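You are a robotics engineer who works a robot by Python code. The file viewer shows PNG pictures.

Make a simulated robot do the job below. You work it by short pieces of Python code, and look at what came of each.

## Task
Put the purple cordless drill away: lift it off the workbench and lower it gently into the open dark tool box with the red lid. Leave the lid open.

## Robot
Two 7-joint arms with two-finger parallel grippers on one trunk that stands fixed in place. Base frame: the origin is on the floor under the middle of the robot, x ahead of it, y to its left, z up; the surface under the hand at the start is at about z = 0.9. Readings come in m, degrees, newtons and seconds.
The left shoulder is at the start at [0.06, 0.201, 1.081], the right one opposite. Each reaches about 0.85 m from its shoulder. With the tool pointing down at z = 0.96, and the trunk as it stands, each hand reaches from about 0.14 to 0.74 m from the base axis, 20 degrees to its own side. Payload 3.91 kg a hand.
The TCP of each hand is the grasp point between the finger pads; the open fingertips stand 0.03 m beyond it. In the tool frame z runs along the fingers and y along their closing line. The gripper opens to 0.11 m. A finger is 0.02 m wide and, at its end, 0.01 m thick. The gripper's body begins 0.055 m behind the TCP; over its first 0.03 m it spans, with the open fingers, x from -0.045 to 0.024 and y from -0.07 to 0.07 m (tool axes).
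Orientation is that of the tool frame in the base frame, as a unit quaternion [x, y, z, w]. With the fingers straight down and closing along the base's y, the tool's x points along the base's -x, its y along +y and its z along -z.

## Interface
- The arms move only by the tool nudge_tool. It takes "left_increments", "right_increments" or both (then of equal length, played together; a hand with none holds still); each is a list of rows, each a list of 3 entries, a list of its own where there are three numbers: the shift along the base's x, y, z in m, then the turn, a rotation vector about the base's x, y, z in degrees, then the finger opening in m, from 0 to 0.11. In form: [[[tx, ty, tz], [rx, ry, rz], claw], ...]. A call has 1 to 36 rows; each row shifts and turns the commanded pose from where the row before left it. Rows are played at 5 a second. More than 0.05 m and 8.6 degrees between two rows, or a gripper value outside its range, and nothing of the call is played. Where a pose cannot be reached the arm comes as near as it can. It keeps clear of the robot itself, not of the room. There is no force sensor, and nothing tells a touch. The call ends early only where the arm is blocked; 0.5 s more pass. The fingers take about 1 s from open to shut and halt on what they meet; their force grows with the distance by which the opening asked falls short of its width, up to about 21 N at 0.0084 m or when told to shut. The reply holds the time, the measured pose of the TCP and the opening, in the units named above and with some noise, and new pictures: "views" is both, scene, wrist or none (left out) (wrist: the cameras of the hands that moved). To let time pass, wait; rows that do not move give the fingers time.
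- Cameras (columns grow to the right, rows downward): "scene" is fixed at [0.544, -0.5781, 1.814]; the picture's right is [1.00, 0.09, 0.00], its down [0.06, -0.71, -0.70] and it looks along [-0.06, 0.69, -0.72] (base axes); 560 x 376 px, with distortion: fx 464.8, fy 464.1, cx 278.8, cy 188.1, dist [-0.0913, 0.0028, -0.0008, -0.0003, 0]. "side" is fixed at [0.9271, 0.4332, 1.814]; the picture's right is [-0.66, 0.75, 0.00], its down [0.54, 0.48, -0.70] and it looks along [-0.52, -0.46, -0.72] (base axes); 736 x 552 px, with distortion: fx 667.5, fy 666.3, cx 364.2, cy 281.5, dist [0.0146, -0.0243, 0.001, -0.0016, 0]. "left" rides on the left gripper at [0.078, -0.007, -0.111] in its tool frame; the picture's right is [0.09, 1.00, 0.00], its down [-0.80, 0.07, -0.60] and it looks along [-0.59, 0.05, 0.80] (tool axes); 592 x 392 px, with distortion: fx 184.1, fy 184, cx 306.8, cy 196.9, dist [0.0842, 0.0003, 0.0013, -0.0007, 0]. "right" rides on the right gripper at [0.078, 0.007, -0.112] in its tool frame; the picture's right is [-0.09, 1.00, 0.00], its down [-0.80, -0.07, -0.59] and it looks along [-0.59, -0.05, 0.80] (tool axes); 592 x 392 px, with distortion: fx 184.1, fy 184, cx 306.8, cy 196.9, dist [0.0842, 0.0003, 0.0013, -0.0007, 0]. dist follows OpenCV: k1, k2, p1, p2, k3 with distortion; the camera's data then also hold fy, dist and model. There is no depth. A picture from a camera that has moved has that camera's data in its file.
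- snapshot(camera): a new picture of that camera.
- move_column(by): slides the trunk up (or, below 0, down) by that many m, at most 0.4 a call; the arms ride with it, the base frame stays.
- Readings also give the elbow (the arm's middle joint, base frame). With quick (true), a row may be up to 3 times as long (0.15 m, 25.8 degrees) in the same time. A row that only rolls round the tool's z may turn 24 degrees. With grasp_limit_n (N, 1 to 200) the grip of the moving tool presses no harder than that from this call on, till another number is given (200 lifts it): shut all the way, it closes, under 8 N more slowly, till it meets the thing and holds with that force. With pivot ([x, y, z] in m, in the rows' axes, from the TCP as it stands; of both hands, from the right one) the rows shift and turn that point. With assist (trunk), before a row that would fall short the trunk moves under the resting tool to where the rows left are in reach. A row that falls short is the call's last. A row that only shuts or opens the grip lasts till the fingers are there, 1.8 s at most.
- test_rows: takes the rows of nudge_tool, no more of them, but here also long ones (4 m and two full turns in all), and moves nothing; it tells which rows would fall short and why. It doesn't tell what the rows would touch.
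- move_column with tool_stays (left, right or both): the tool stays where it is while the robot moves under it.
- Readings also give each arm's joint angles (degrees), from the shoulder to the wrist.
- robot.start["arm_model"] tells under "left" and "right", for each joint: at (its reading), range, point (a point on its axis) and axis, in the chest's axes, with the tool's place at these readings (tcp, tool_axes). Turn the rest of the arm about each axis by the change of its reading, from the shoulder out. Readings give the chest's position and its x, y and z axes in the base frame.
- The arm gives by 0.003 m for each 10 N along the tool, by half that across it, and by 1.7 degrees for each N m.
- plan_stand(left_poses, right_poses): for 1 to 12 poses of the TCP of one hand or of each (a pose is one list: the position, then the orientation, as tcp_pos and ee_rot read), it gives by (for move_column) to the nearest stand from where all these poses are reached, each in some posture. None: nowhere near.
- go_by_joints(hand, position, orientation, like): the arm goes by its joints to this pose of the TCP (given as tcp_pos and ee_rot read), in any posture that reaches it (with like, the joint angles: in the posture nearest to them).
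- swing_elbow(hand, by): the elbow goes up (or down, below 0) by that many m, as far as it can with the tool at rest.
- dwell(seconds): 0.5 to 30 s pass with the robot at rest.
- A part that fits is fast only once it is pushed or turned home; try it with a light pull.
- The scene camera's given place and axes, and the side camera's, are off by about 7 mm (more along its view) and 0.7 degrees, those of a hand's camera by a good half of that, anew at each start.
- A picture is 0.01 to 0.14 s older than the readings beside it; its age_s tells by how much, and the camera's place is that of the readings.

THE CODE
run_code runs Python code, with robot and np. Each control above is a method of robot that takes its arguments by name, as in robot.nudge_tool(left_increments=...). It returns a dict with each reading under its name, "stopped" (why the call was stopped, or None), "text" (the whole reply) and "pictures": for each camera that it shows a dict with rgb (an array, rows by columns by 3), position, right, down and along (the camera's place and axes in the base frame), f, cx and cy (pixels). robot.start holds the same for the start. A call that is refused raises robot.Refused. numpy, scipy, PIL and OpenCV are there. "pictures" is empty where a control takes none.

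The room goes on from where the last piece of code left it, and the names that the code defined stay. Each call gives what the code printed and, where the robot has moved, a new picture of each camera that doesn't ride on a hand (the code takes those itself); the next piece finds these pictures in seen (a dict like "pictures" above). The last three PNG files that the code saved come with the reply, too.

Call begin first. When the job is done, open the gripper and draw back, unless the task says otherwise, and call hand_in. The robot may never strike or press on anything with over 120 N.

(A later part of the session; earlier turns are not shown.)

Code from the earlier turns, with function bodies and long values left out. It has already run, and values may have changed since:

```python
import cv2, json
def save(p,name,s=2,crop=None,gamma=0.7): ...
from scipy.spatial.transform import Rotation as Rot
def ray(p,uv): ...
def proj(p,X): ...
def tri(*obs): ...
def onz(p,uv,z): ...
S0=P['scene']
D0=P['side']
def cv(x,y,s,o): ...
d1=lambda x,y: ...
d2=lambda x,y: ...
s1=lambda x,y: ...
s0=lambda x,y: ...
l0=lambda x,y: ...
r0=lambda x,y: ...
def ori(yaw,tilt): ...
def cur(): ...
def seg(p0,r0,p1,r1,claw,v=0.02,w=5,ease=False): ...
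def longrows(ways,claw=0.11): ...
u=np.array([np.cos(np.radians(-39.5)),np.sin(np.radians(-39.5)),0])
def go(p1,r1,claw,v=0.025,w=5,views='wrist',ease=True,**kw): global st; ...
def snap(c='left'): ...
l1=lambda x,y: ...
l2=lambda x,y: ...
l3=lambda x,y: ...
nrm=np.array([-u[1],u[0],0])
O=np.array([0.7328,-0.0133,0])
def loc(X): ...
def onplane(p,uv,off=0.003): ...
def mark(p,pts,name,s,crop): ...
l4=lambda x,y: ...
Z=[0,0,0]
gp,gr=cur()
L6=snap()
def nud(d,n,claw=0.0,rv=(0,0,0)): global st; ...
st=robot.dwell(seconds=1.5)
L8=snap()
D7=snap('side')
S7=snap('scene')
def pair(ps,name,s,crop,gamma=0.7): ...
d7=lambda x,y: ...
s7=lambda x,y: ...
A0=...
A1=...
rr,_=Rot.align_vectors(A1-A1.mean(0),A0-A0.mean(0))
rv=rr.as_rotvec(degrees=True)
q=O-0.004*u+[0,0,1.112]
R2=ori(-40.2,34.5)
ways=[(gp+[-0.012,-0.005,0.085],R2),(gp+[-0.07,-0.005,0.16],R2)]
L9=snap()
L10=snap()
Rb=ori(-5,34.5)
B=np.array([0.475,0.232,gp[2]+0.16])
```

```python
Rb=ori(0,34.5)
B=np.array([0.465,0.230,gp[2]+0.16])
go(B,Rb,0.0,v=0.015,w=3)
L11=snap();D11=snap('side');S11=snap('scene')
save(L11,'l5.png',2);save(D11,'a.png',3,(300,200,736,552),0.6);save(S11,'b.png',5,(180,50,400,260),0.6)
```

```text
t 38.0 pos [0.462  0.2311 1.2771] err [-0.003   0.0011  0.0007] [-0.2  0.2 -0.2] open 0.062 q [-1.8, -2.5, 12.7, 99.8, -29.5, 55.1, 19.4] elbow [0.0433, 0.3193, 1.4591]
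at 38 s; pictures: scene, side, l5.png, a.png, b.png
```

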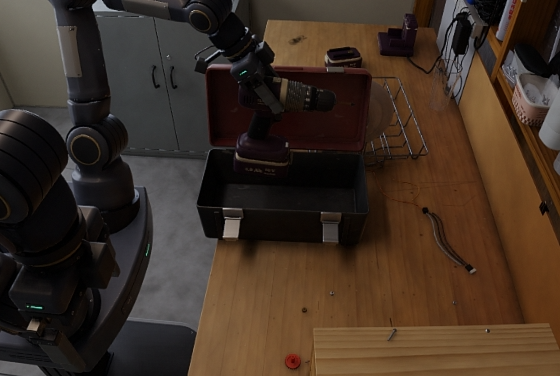

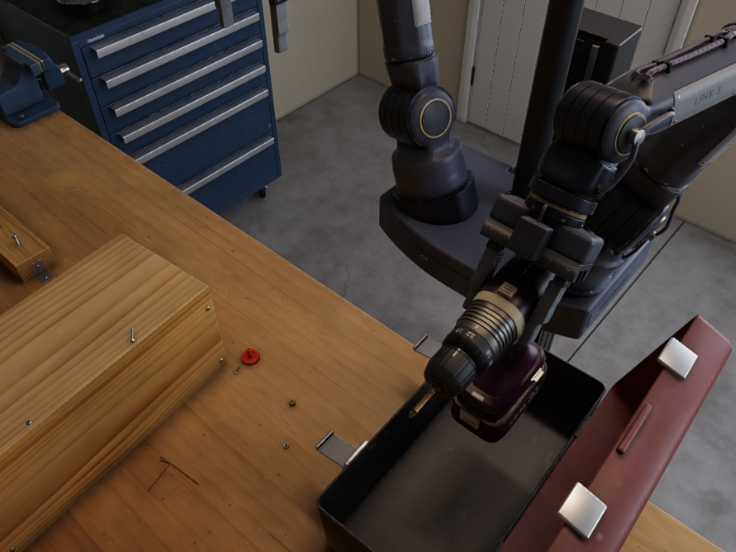

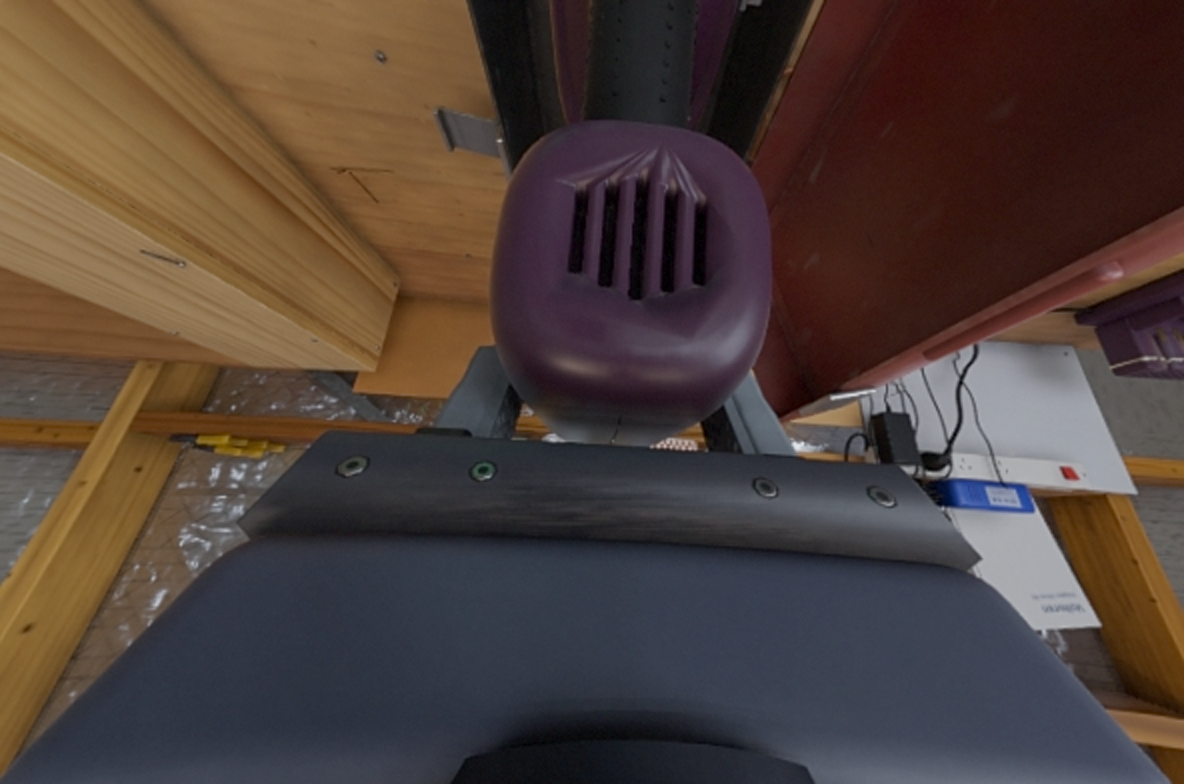

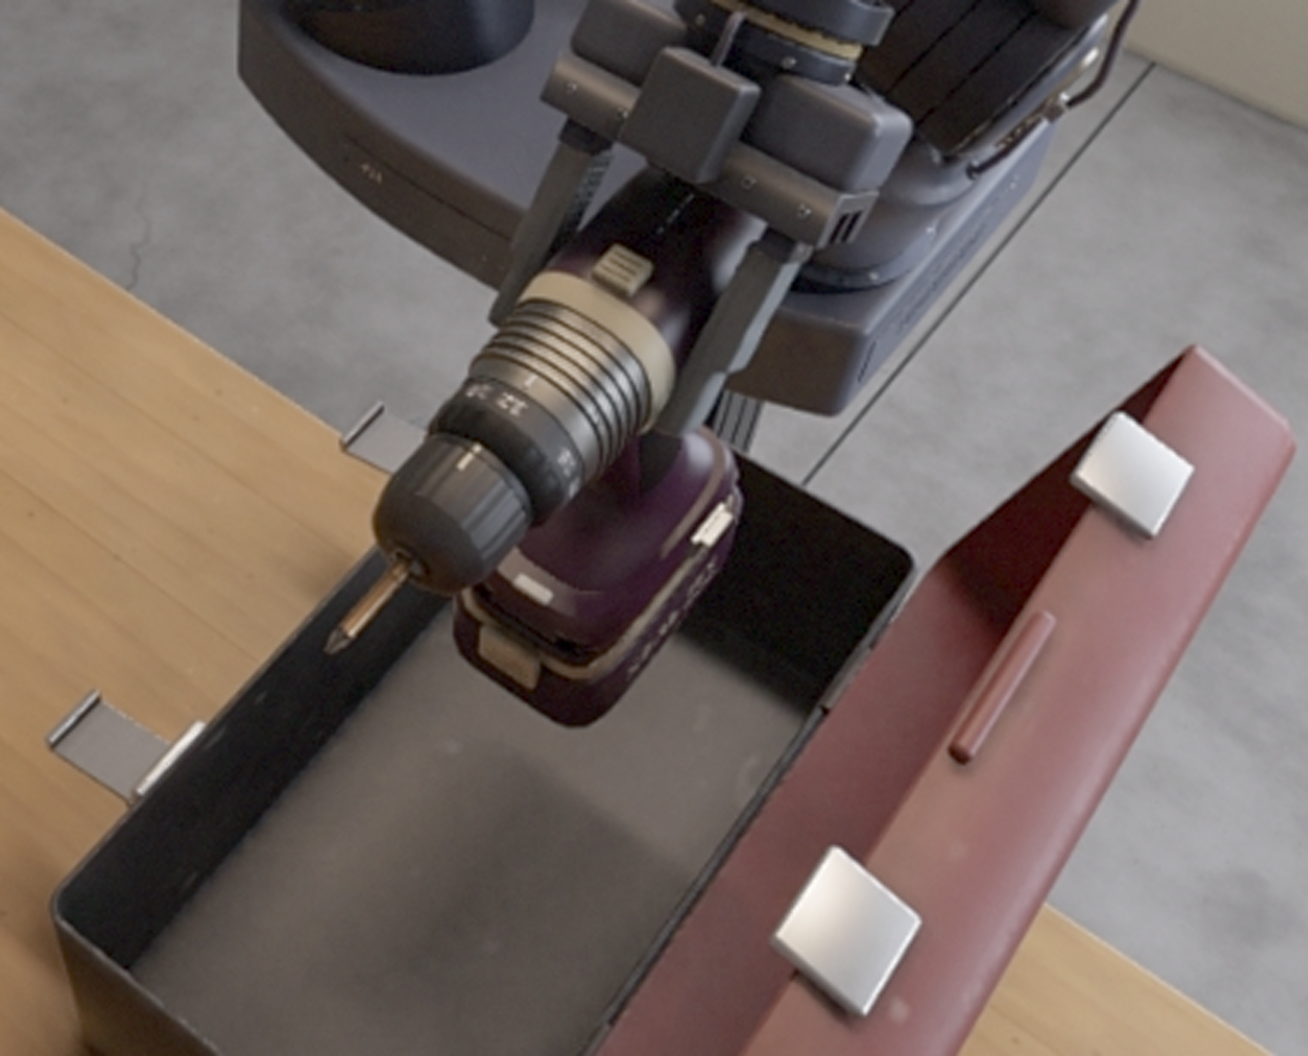

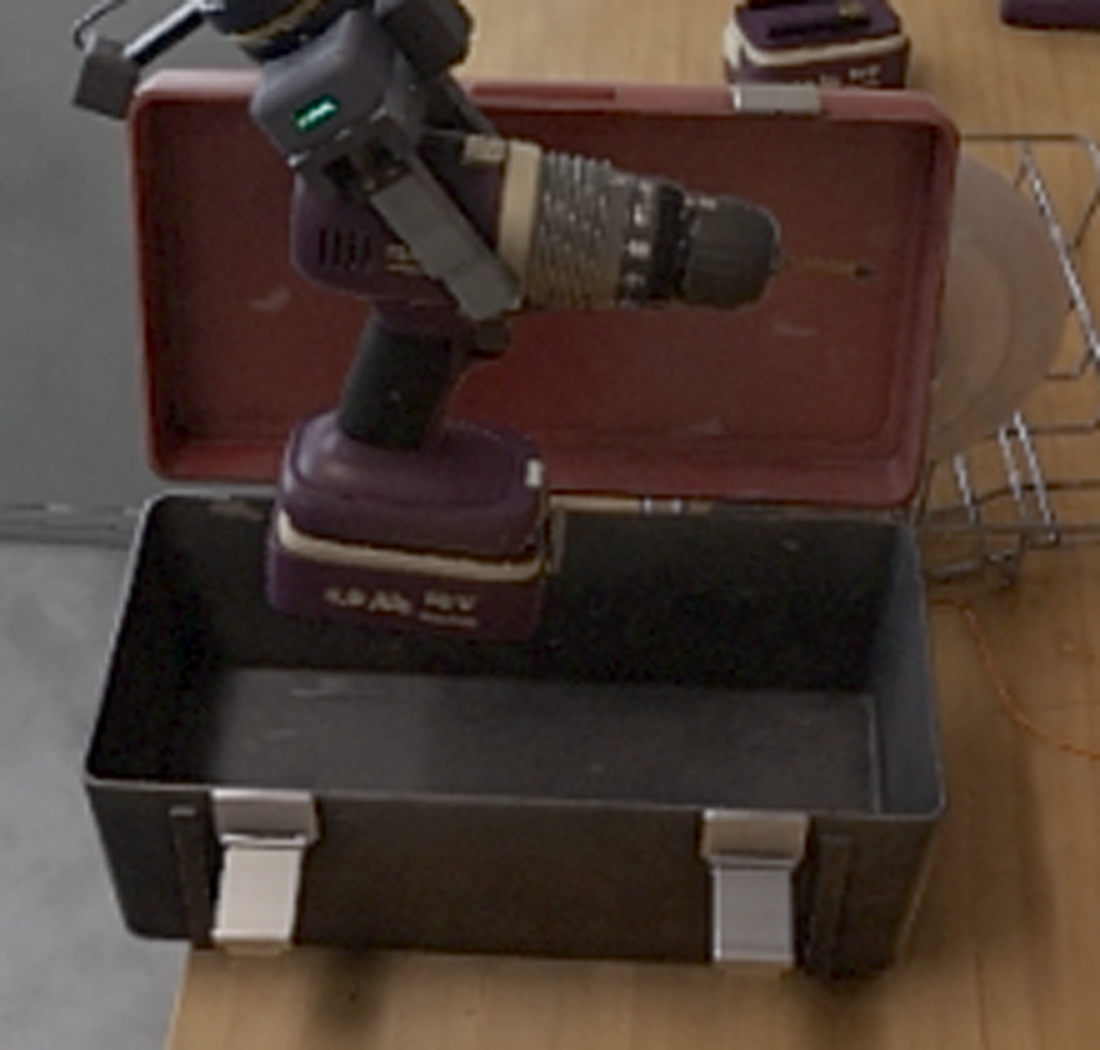

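```python
d11=lambda x,y:(D11,cv(x,y,3,(300,200)))
s11=lambda x,y:(S11,cv(x,y,5,(180,50)))
T=[tri(d11(326,654),s11(877,273)),tri(d11(468,456),s11(704,203)),tri(d11(531,384),s11(620,179)),tri(d11(533,587),s11(535,472)),tri(d11(623,268),s11(484,150))]
print(T)
A2=np.array([t[0] for t in T])
def fit(A):
    rr,e=Rot.align_vectors(A-A.mean(0),A0-A0.mean(0))
    f=lambda q:(rr.apply(q-A0.mean(0))+A.mean(0)).round(4)
    print('res',e,'up',rr.apply([0,0,1]).round(3),'axis',rr.apply(u).round(3))
    for s in(-0.07,0.045):
        print(s,[f(O+s*u+k*nrm+[0,0,0.9]) for k in(-.035,.035)])
    print('grip',f(O-0.004*u+[0,0,1.112]))
fit(A2)
go([0.478,0.230,gp[2]+0.035],Rb,0.0,v=0.012)
L12=snap();D12=snap('side');S12=snap('scene')
pair([L6,L10,L12],'l5.png',2.5,(220,0,410,240));save(D12,'a.png',4,(340,290,640,552),0.6);save(S12,'b.png',6,(190,80,380,250),0.6)
```

```text
[(array([0.6295, 0.2257, 1.2481]), [0.0009, 0.0009]), (array([0.5551, 0.2241, 1.2795]), [0.0018, 0.0018]), (array([0.5209, 0.2251, 1.288 ]), [0.0014, 0.0014]), (array([0.4877, 0.2254, 1.13  ]), [0.002, 0.002]), (array([0.4655, 0.2234, 1.3001]), [0.002, 0.002])]
res 0.002059824616206735 up [ 0.105 -0.015  0.994] axis [ 0.994  0.009 -0.105]
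-0.07 [array([0.3709, 0.1918, 1.0651]), array([0.3704, 0.2618, 1.0662])]
0.045 [array([0.4853, 0.1928, 1.053 ]), array([0.4848, 0.2628, 1.0541])]
grip [0.4585 0.2242 1.2695]
t 42.8 pos [0.4801 0.2295 1.1501] err [ 0.0021 -0.0005 -0.0013] [0.3 0.1 0.3] open 0.062 q [1.0, 5.9, 8.5, 114.7, -43.5, 32.7, 33.0] elbow [0.0957, 0.318, 1.4554]
at 43 s; pictures: scene, side, l5.png, a.png, b.png
```

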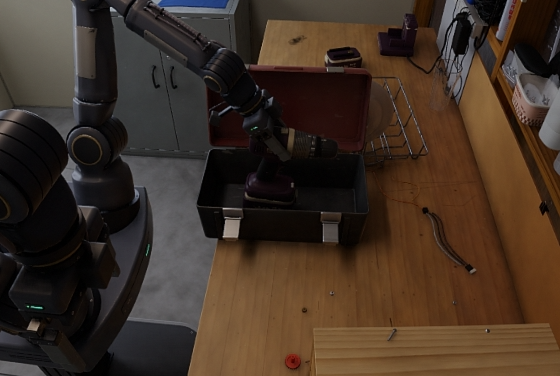

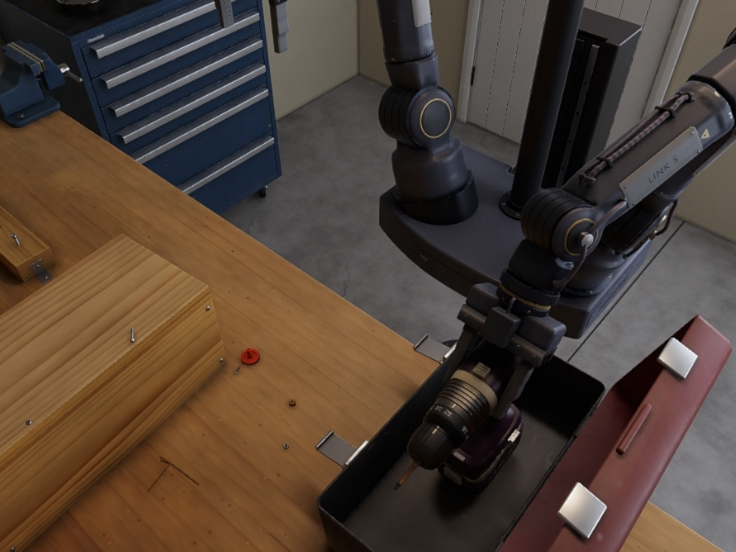

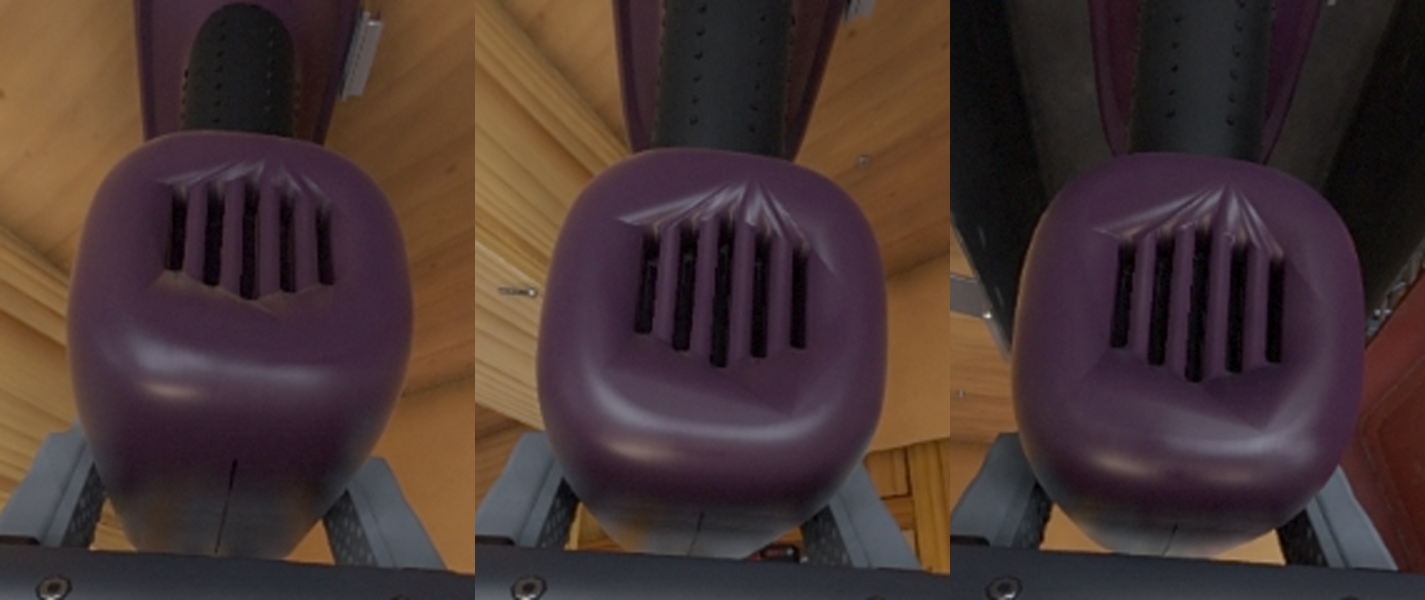

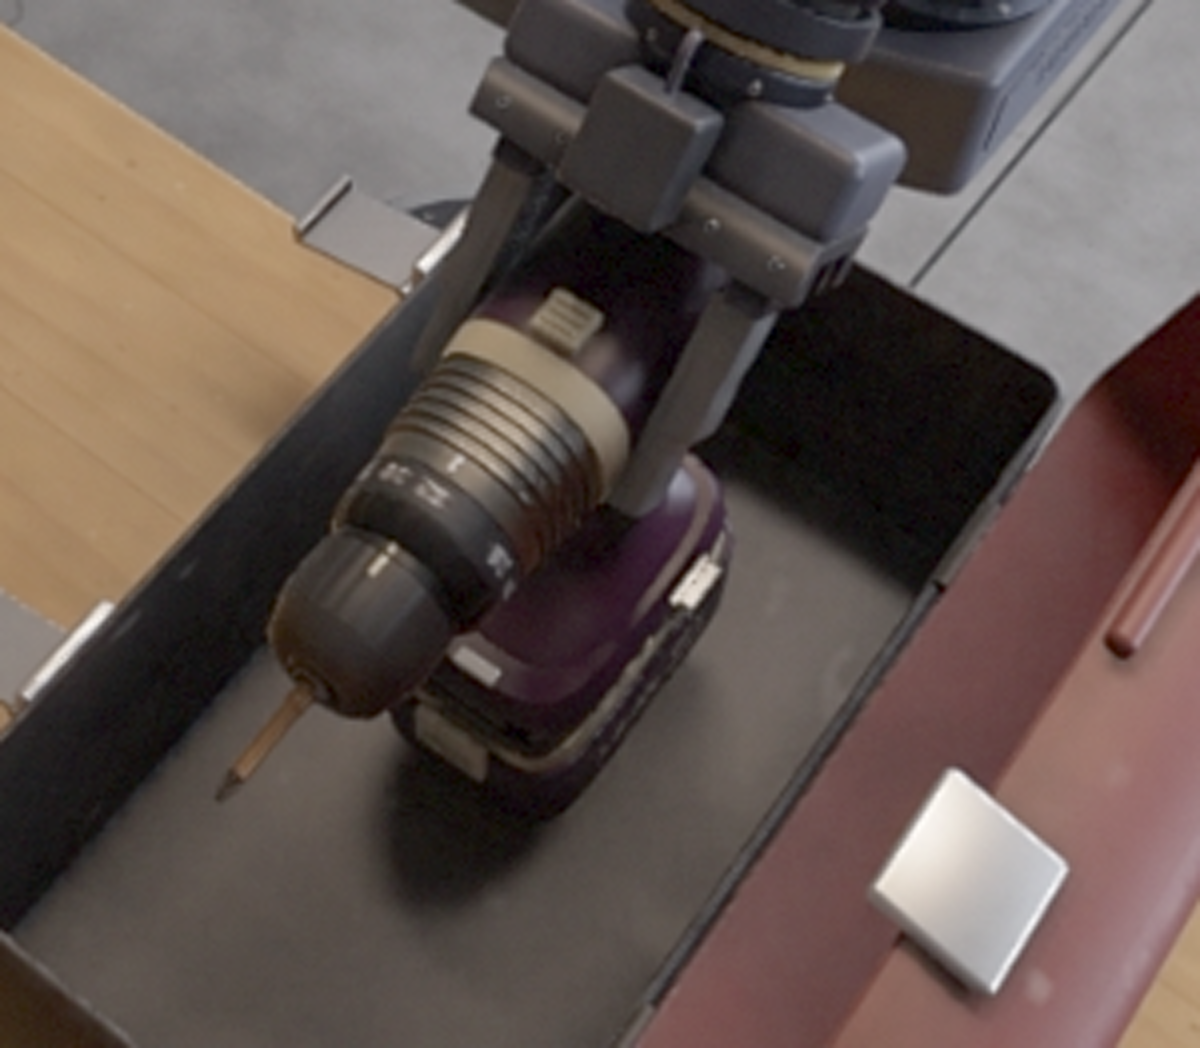

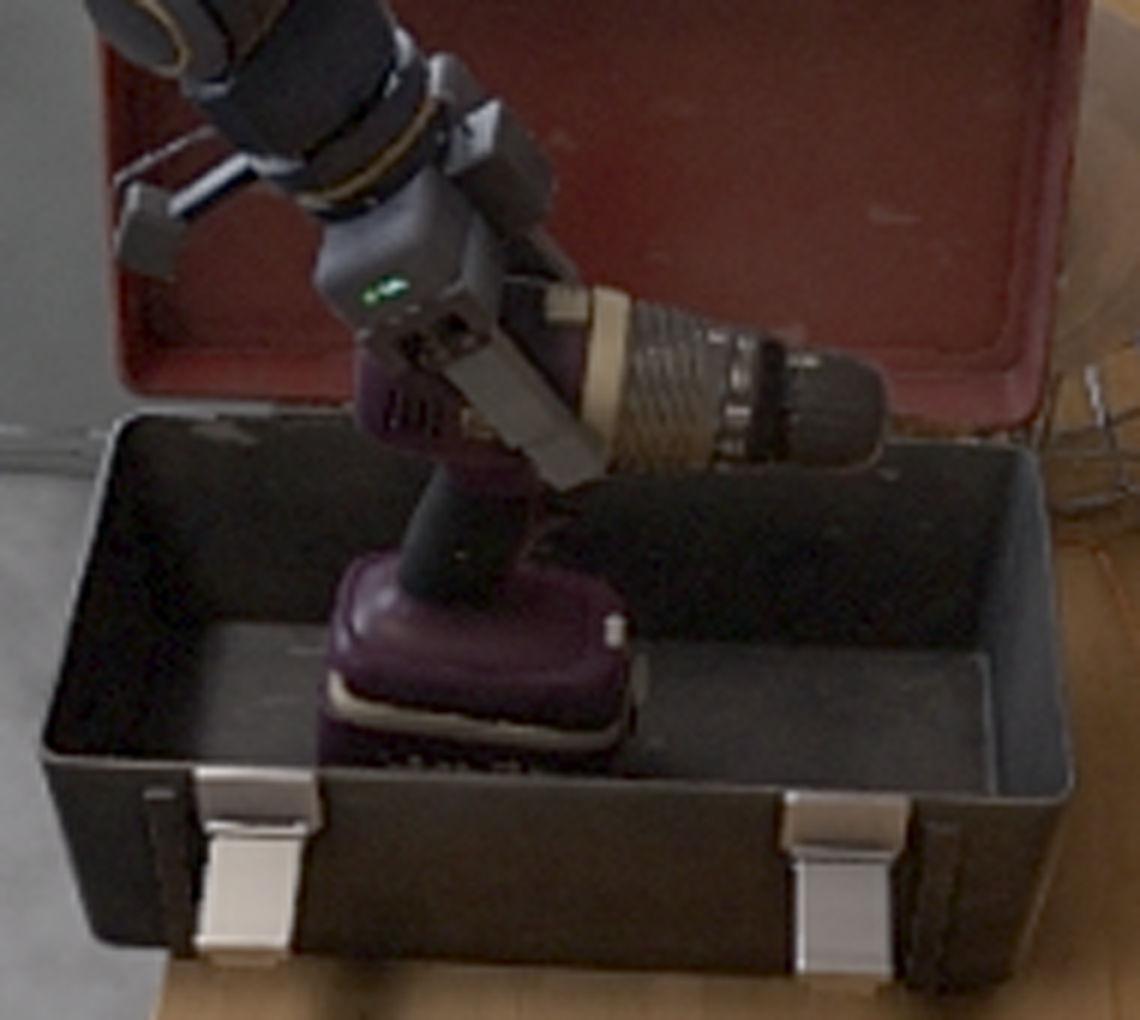

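```python
def track(p0,p1,c,h,srch=14,s=6):
    def g(p,H):
        im=cv2.cvtColor(p['rgb'],cv2.COLOR_RGB2GRAY).astype(np.float32)
        im=im[c[1]-H:c[1]+H+1,c[0]-H:c[0]+H+1]
        return cv2.resize(im,None,fx=s,fy=s,interpolation=cv2.INTER_CUBIC)
    m=cv2.matchTemplate(g(p1,h+srch),g(p0,h),cv2.TM_CCOEFF_NORMED)
    _,mx,_,l=cv2.minMaxLoc(m);return (round(l[0]/s-srch,2),round(l[1]/s-srch,2),round(mx,2))
log=[]
def obs():
    global st
    st=robot.dwell(seconds=0.5)
    Lx=snap();Dx=snap('side');Sx=snap('scene');p,r=cur()
    log.append((p,Lx,Dx,Sx))
    print('   ',p,'led',track(D12,Dx,(461,459),7),'clip',track(D12,Dx,(514,436),7),'grip',track(D12,Dx,(528,352),10),'vent',track(L12,Lx,(318,135),25,srch=30,s=3),'scene bat',track(S12,Sx,(250,194),7))
nud([0,0,-0.011],7);obs()
for i in range(3):
    nud([0,0,-0.003],3);obs()
```

```text
t 44.5 None [0.48   0.2296 1.1399] rot vs grasp [-1.  -4.5 41. ] 0.062 [1.1, 6.9, 7.9, 115.7, -45.6, 30.9, 34.8]
    [0.4801 0.2295 1.1401] led (-0.83, 4.67, 0.99) clip (-1.33, 4.67, 0.99) grip (-2.0, 6.33, 0.97) vent (0.0, 0.0, 0.99) scene bat (0.5, 2.83, 0.97)
t 45.9 None [0.479  0.2287 1.136 ] rot vs grasp [-1.1 -4.4 41. ] 0.062 [0.9, 7.0, 7.7, 116.1, -46.2, 30.4, 35.5]
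    [0.4791 0.2287 1.1362] led (-1.17, 5.0, 0.99) clip (-1.67, 5.0, 0.99) grip (-2.17, 7.33, 0.97) vent (0.0, 0.0, 0.99) scene bat (0.33, 3.83, 0.98)
t 47.4 None [0.4785 0.23   1.1329] rot vs grasp [-1.  -4.5 41. ] 0.062 [1.0, 7.3, 7.5, 116.3, -46.7, 29.9, 35.8]
    [0.4785 0.23   1.133 ] led (-1.0, 6.5, 0.99) clip (-1.67, 6.5, 0.99) grip (-2.33, 9.33, 0.96) vent (0.0, 0.0, 0.99) scene bat (0.5, 4.33, 0.98)
t 48.7 None [0.4791 0.2297 1.1307] rot vs grasp [-1.  -4.5 41. ] 0.062 [0.9, 7.5, 7.3, 116.8, -47.6, 29.3, 36.8]
    [0.4791 0.2296 1.1308] led (-1.0, 7.17, 0.99) clip (-2.0, 6.83, 0.98) grip (-2.17, 10.83, 0.96) vent (0.0, 0.0, 0.99) scene bat (0.33, 5.5, 0.98)
at 49 s; pictures: scene, side
```

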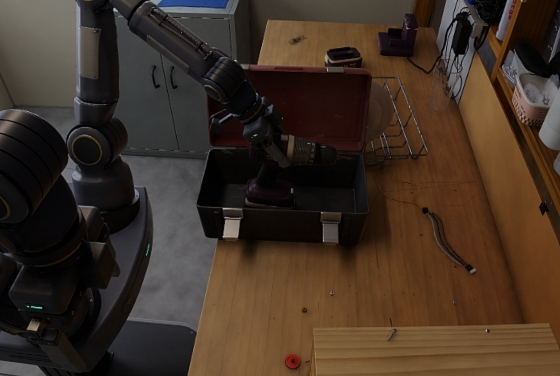

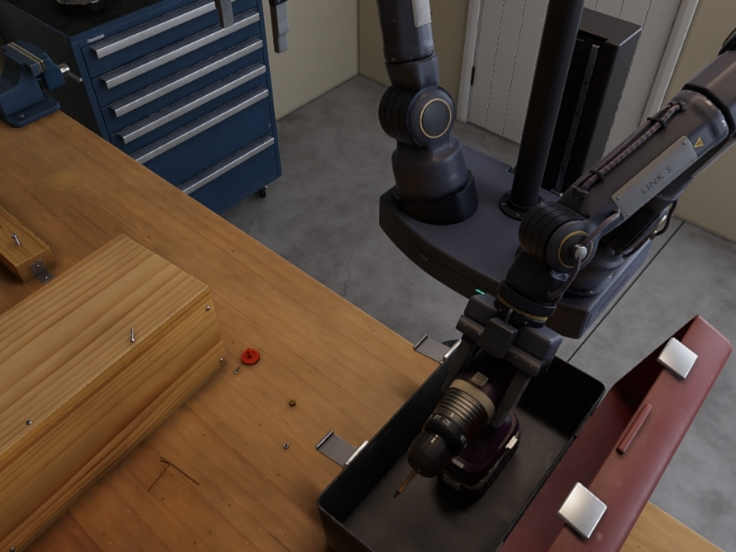

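```python
for i in range(4):
    nud([0,0,-0.002],3);obs()
    v=track(L12,log[-1][1],(318,135),25,srch=30,s=3)
    if abs(v[1])>0.5 or abs(v[0])>0.5: break
save(log[-1][2],'a.png',4,(340,290,640,552),0.6)
```

```text
t 50.0 None [0.4792 0.231  1.1288] rot vs grasp [-1.1 -4.4 41. ] 0.062 [1.0, 7.6, 7.1, 117.0, -47.9, 29.0, 37.1]
    [0.4792 0.2309 1.1289] led (-1.0, 7.67, 0.99) clip (-1.83, 7.5, 0.98) grip (-2.33, 11.67, 0.95) vent (0.0, 0.0, 0.99) scene bat (0.17, 5.83, 0.97)
t 51.2 None [0.4797 0.23   1.1273] rot vs grasp [-1.1 -4.5 41. ] 0.062 [0.9, 7.9, 7.0, 117.1, -48.4, 28.8, 37.6]
    [0.4794 0.2301 1.1272] led (-1.83, 8.33, 0.99) clip (-2.67, 8.33, 0.98) grip (-3.5, 12.0, 0.95) vent (0.0, 0.0, 0.99) scene bat (0.5, 6.33, 0.96)
t 52.4 None [0.4789 0.2285 1.1274] rot vs grasp [-1.  -4.6 41.1] 0.062 [0.7, 8.0, 7.0, 117.1, -48.8, 28.9, 38.2]
    [0.4788 0.2284 1.1274] led (-1.83, 8.17, 0.99) clip (-3.0, 8.17, 0.98) grip (-4.33, 11.17, 0.94) vent (0.0, -0.33, 0.99) scene bat (0.5, 6.33, 0.96)
t 53.7 None [0.4782 0.2279 1.1274] rot vs grasp [-0.8 -4.8 41.2] 0.062 [0.5, 8.0, 6.9, 117.3, -49.4, 28.8, 38.7]
    [0.478  0.2281 1.1275] led (-1.67, 8.0, 0.99) clip (-3.0, 8.0, 0.99) grip (-3.83, 10.5, 0.96) vent (0.0, -1.33, 0.99) scene bat (0.33, 6.5, 0.94)
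at 54 s; pictures: scene, side, a.png
```

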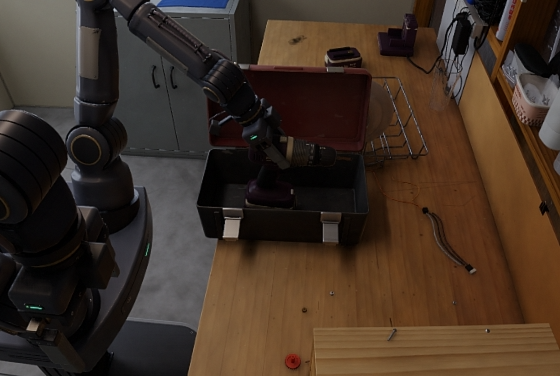

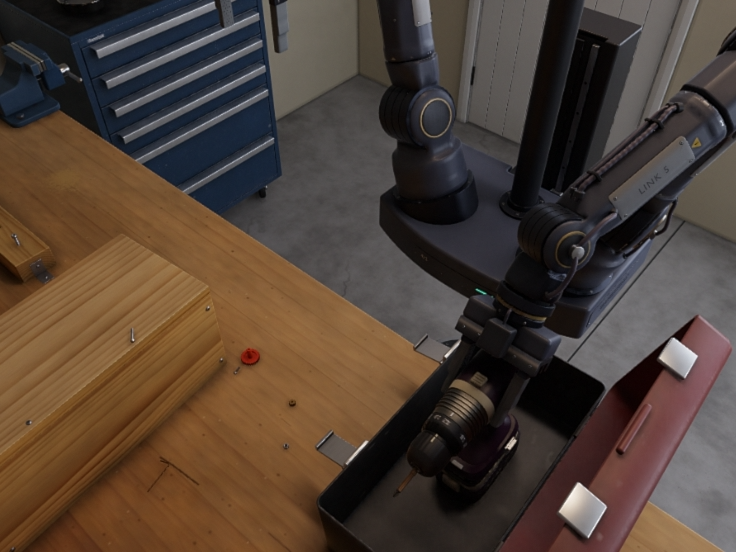

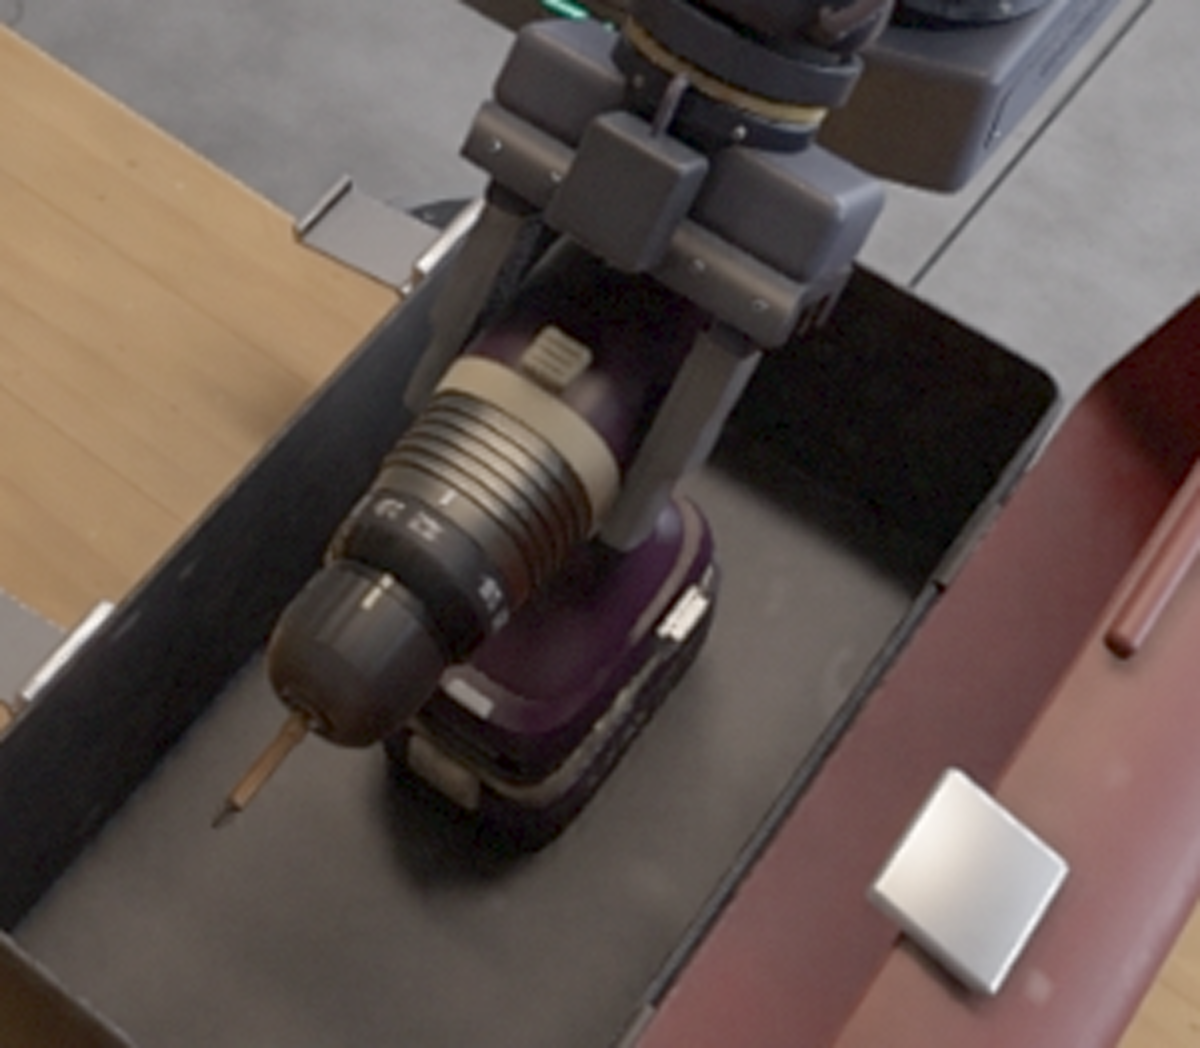

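```python
print('target vent',track(L12,L8,(318,135),25,srch=30,s=3))
nud([-0.009,0,0.0],6);obs()
nud([-0.008,0,-0.001],6);obs()
pair([L8,L12,log[-1][1]],'l5.png',2.5,(220,0,410,240));save(log[-1][2],'a.png',4,(340,290,640,552),0.6);save(log[-1][3],'b.png',6,(190,80,380,250),0.6)
```

```text
target vent (-0.33, -19.0, 0.88)
t 55.5 None [0.4702 0.228  1.1258] rot vs grasp [-1.1 -4.5 41. ] 0.062 [0.7, 6.7, 6.8, 119.0, -49.1, 28.3, 38.6]
    [0.4703 0.228  1.1258] led (-0.67, 6.33, 0.99) clip (-1.83, 7.67, 0.98) grip (0.67, 7.67, 0.96) vent (0.67, -9.33, 0.98) scene bat (-0.17, 7.83, 0.84)
t 57.5 None [0.4618 0.2288 1.1239] rot vs grasp [-1.1 -4.5 41. ] 0.062 [0.6, 5.6, 6.7, 120.5, -49.5, 28.0, 39.2]
    [0.4619 0.2284 1.124 ] led (0.5, 5.0, 0.97) clip (-1.17, 7.33, 0.97) grip (3.17, 4.0, 0.97) vent (1.33, -16.33, 0.97) scene bat (-0.83, 9.0, 0.81)
at 58 s; pictures: scene, side, l5.png, a.png, b.png
```

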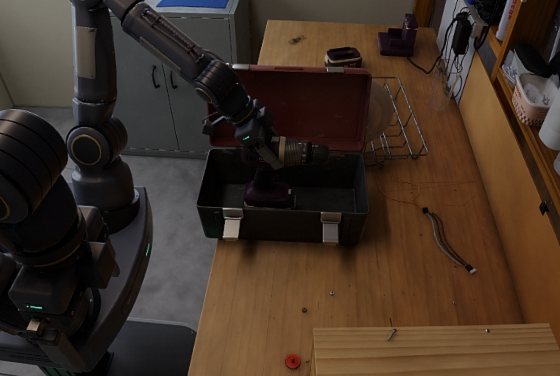

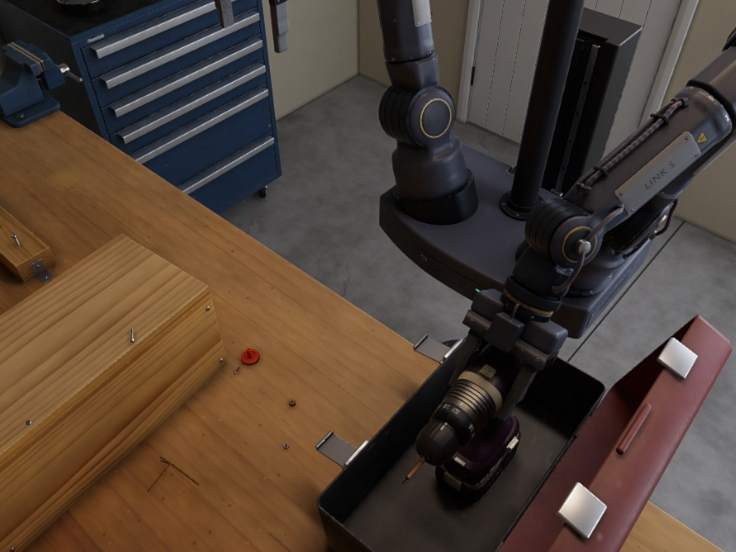

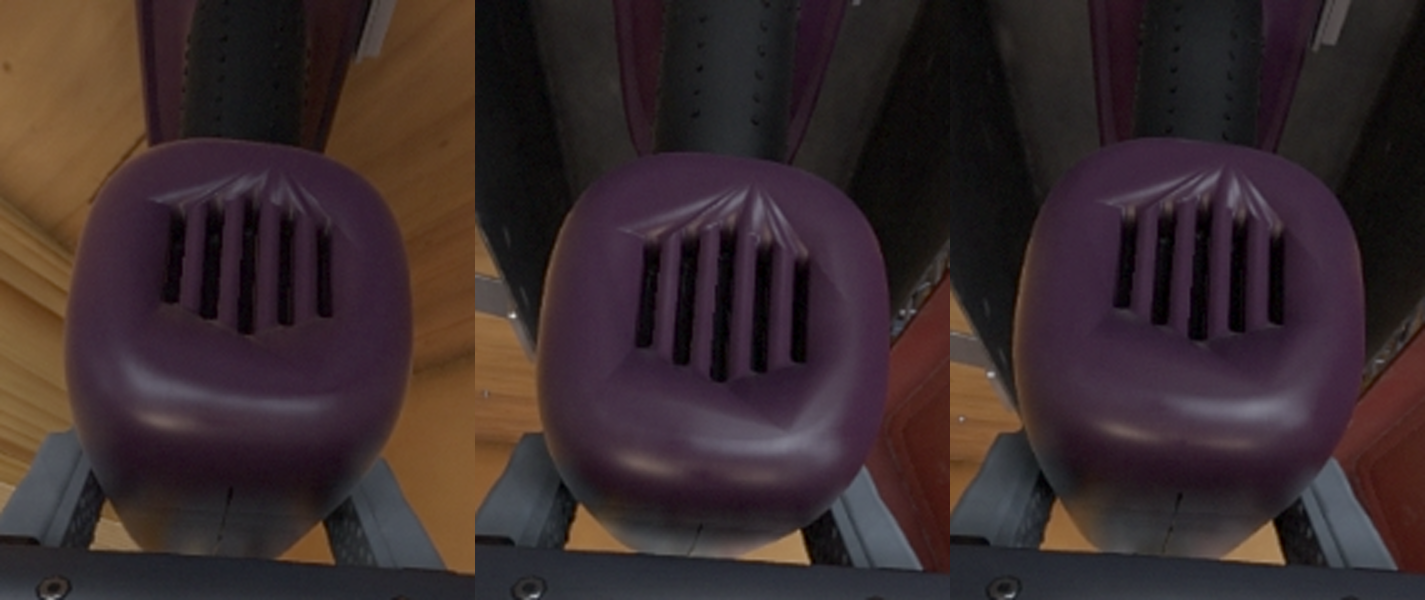

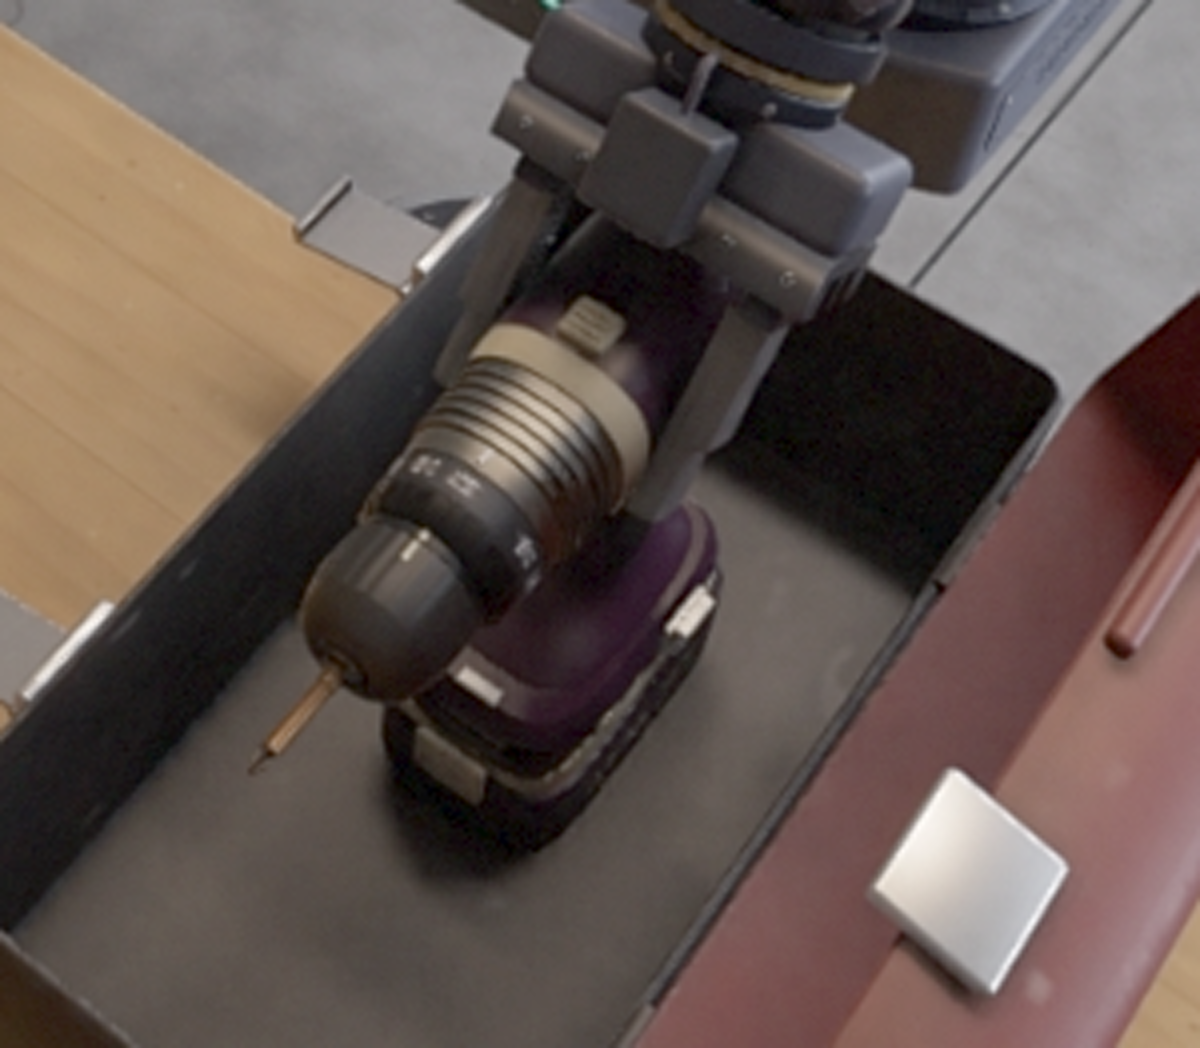

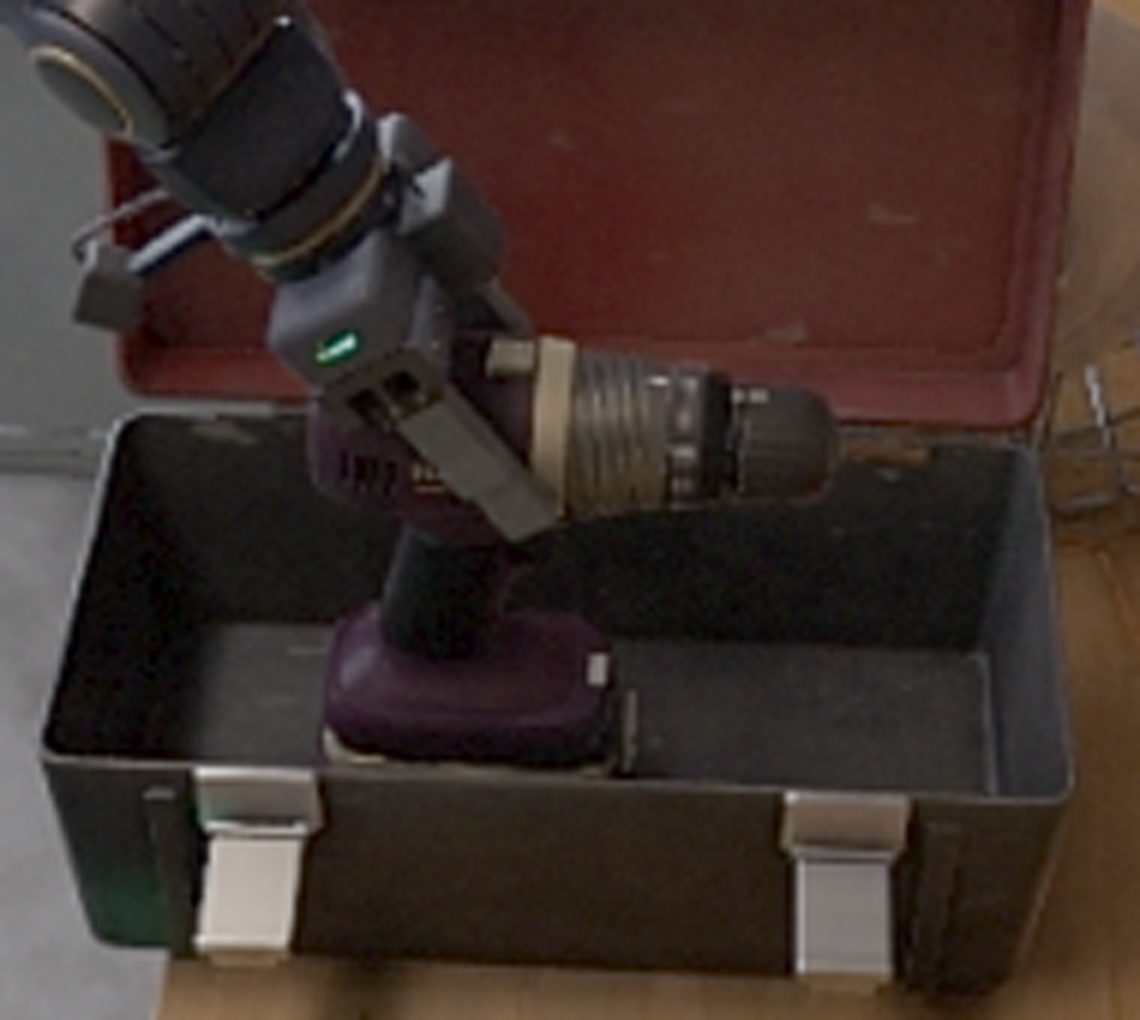

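```python
nud([-0.003,0,-0.0005],4);obs()
st=robot.nudge_tool(left_increments=[[Z,Z,c] for c in (0.052,0.052,0.056,0.056,0.060,0.060,0.064,0.064,0.068,0.074,0.082,0.092,0.10,0.11)])
print(st['left_opening']);obs()
pair([L8,log[-2][1],log[-1][1]],'l5.png',2.5,(220,0,410,240));save(log[-1][2],'a.png',4,(340,290,640,552),0.6)
```

```text
t 59.1 None [0.4601 0.2276 1.123 ] rot vs grasp [-1.2 -4.6 41.1] 0.062 [0.7, 5.1, 6.6, 121.1, -49.5, 27.6, 39.2]
    [0.4601 0.2276 1.1231] led (1.17, 4.67, 0.98) clip (-0.5, 7.17, 0.94) grip (5.83, 3.83, 0.96) vent (1.33, -18.67, 0.96) scene bat (-1.0, 9.33, 0.83)
0.1096
    [0.4596 0.2291 1.1218] led (2.33, 5.0, 0.99) clip (0.17, 8.17, 0.92) grip (4.5, 5.67, 0.98) vent (13.0, -21.67, 0.9) scene bat (-1.0, 9.5, 0.81)
at 65 s; pictures: scene, side, l5.png, a.png
```

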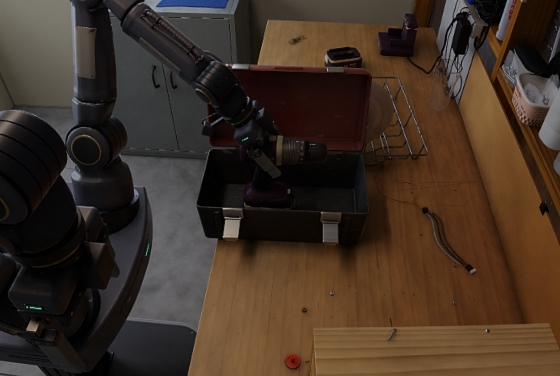

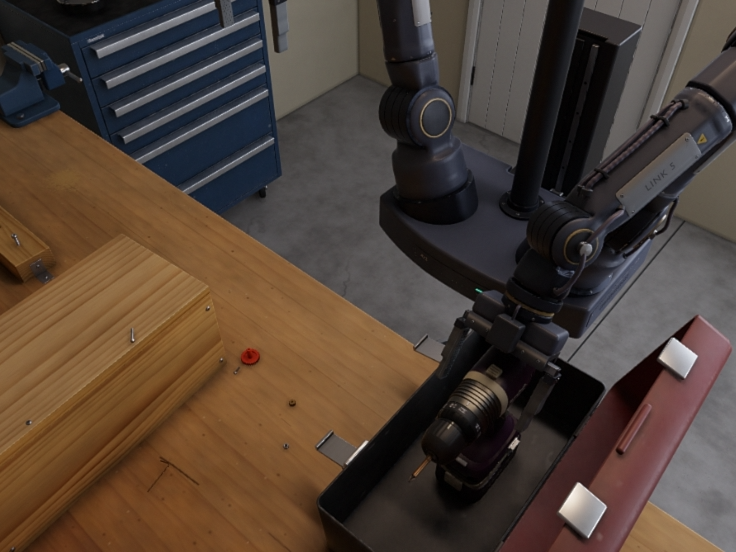

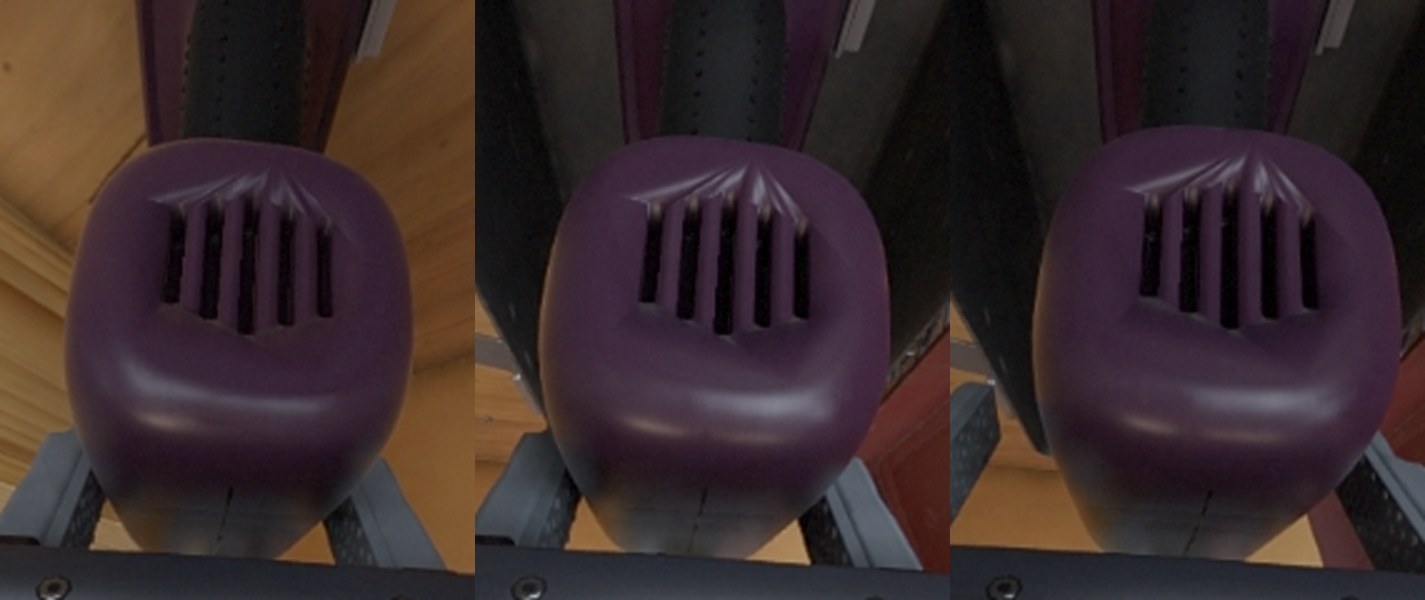

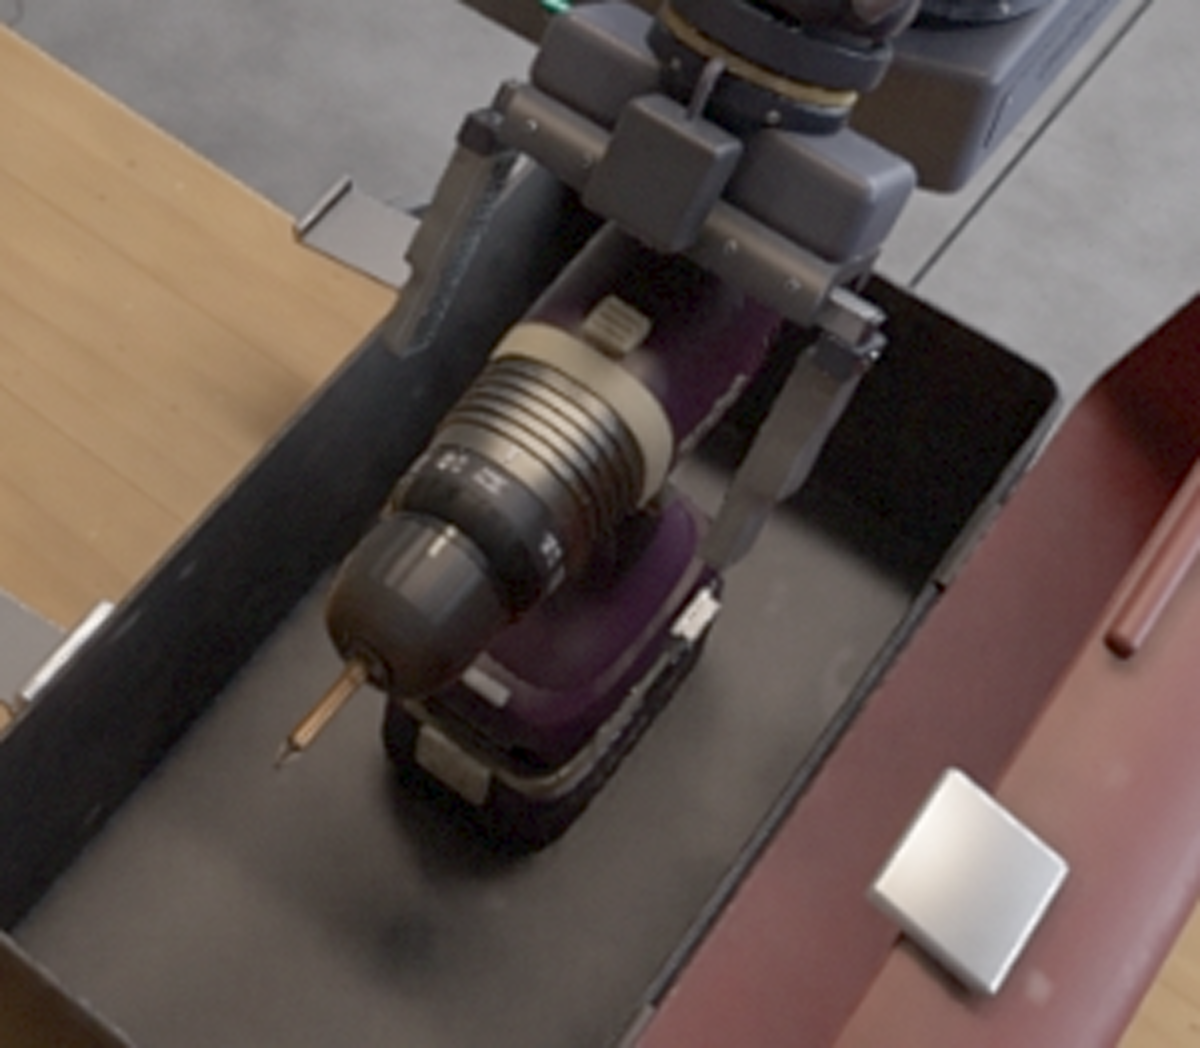

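```python
p,r=cur()
go(p+[-0.03,0.002,0.11],r,0.11,v=0.015)
Dm=snap('side')
go([0.38,0.20,1.34],ori(0,10),0.11,v=0.02)
st=robot.dwell(seconds=3)
Lf=snap();Df=snap('side');Sf=snap('scene')
print('drill drift',track(log[-1][2],Df,(450,425),14),track(Dm,Df,(450,425),14))
print('box/lid',[track(D0,Df,c,10) for c in [(325,505),(581,510),(677,358),(600,388),(335,447)]])
print('others',[track(S0,Sf,c,8,srch=6) for c in [(292,361),(343,57),(397,40),(415,150),(455,255)]])
save(Lf,'l5.png',2);save(Df,'a.png',3,(300,290,736,552),0.6);save(Sf,'b.png',5,(180,50,400,260),0.6)
```

```text
t 67.9 pos [0.4292 0.2318 1.2306] err [-0.0004  0.0007 -0.0012] [-0.1 -0.  -0.1] open 0.1096 q [-2.5, -7.2, 10.1, 112.2, -31.6, 47.3, 22.7] elbow [0.0162, 0.3182, 1.4574]
t 70.8 pos [0.3798 0.1993 1.3406] err [-0.0002 -0.0007  0.0006] [-0.   0.1  0.2] open 0.1096 q [-8.9, 1.1, 17.8, 81.7, -22.9, 96.5, 22.3] elbow [0.0699, 0.3177, 1.4561]
drill drift (0.0, 0.0, 0.99) (0.0, 0.0, 0.99)
box/lid [(0.0, 0.0, 0.99), (0.0, 0.0, 1.0), (0.17, 0.17, 1.0), (0.0, 0.0, 1.0), (0.0, 0.0, 0.98)]
others [(0.0, 0.0, 1.0), (0.0, 0.0, 1.0), (0.0, 0.0, 0.99), (0.0, 0.0, 0.99), (0.5, -5.0, 0.58)]
at 74 s; pictures: scene, side, l5.png, a.png, b.png
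```

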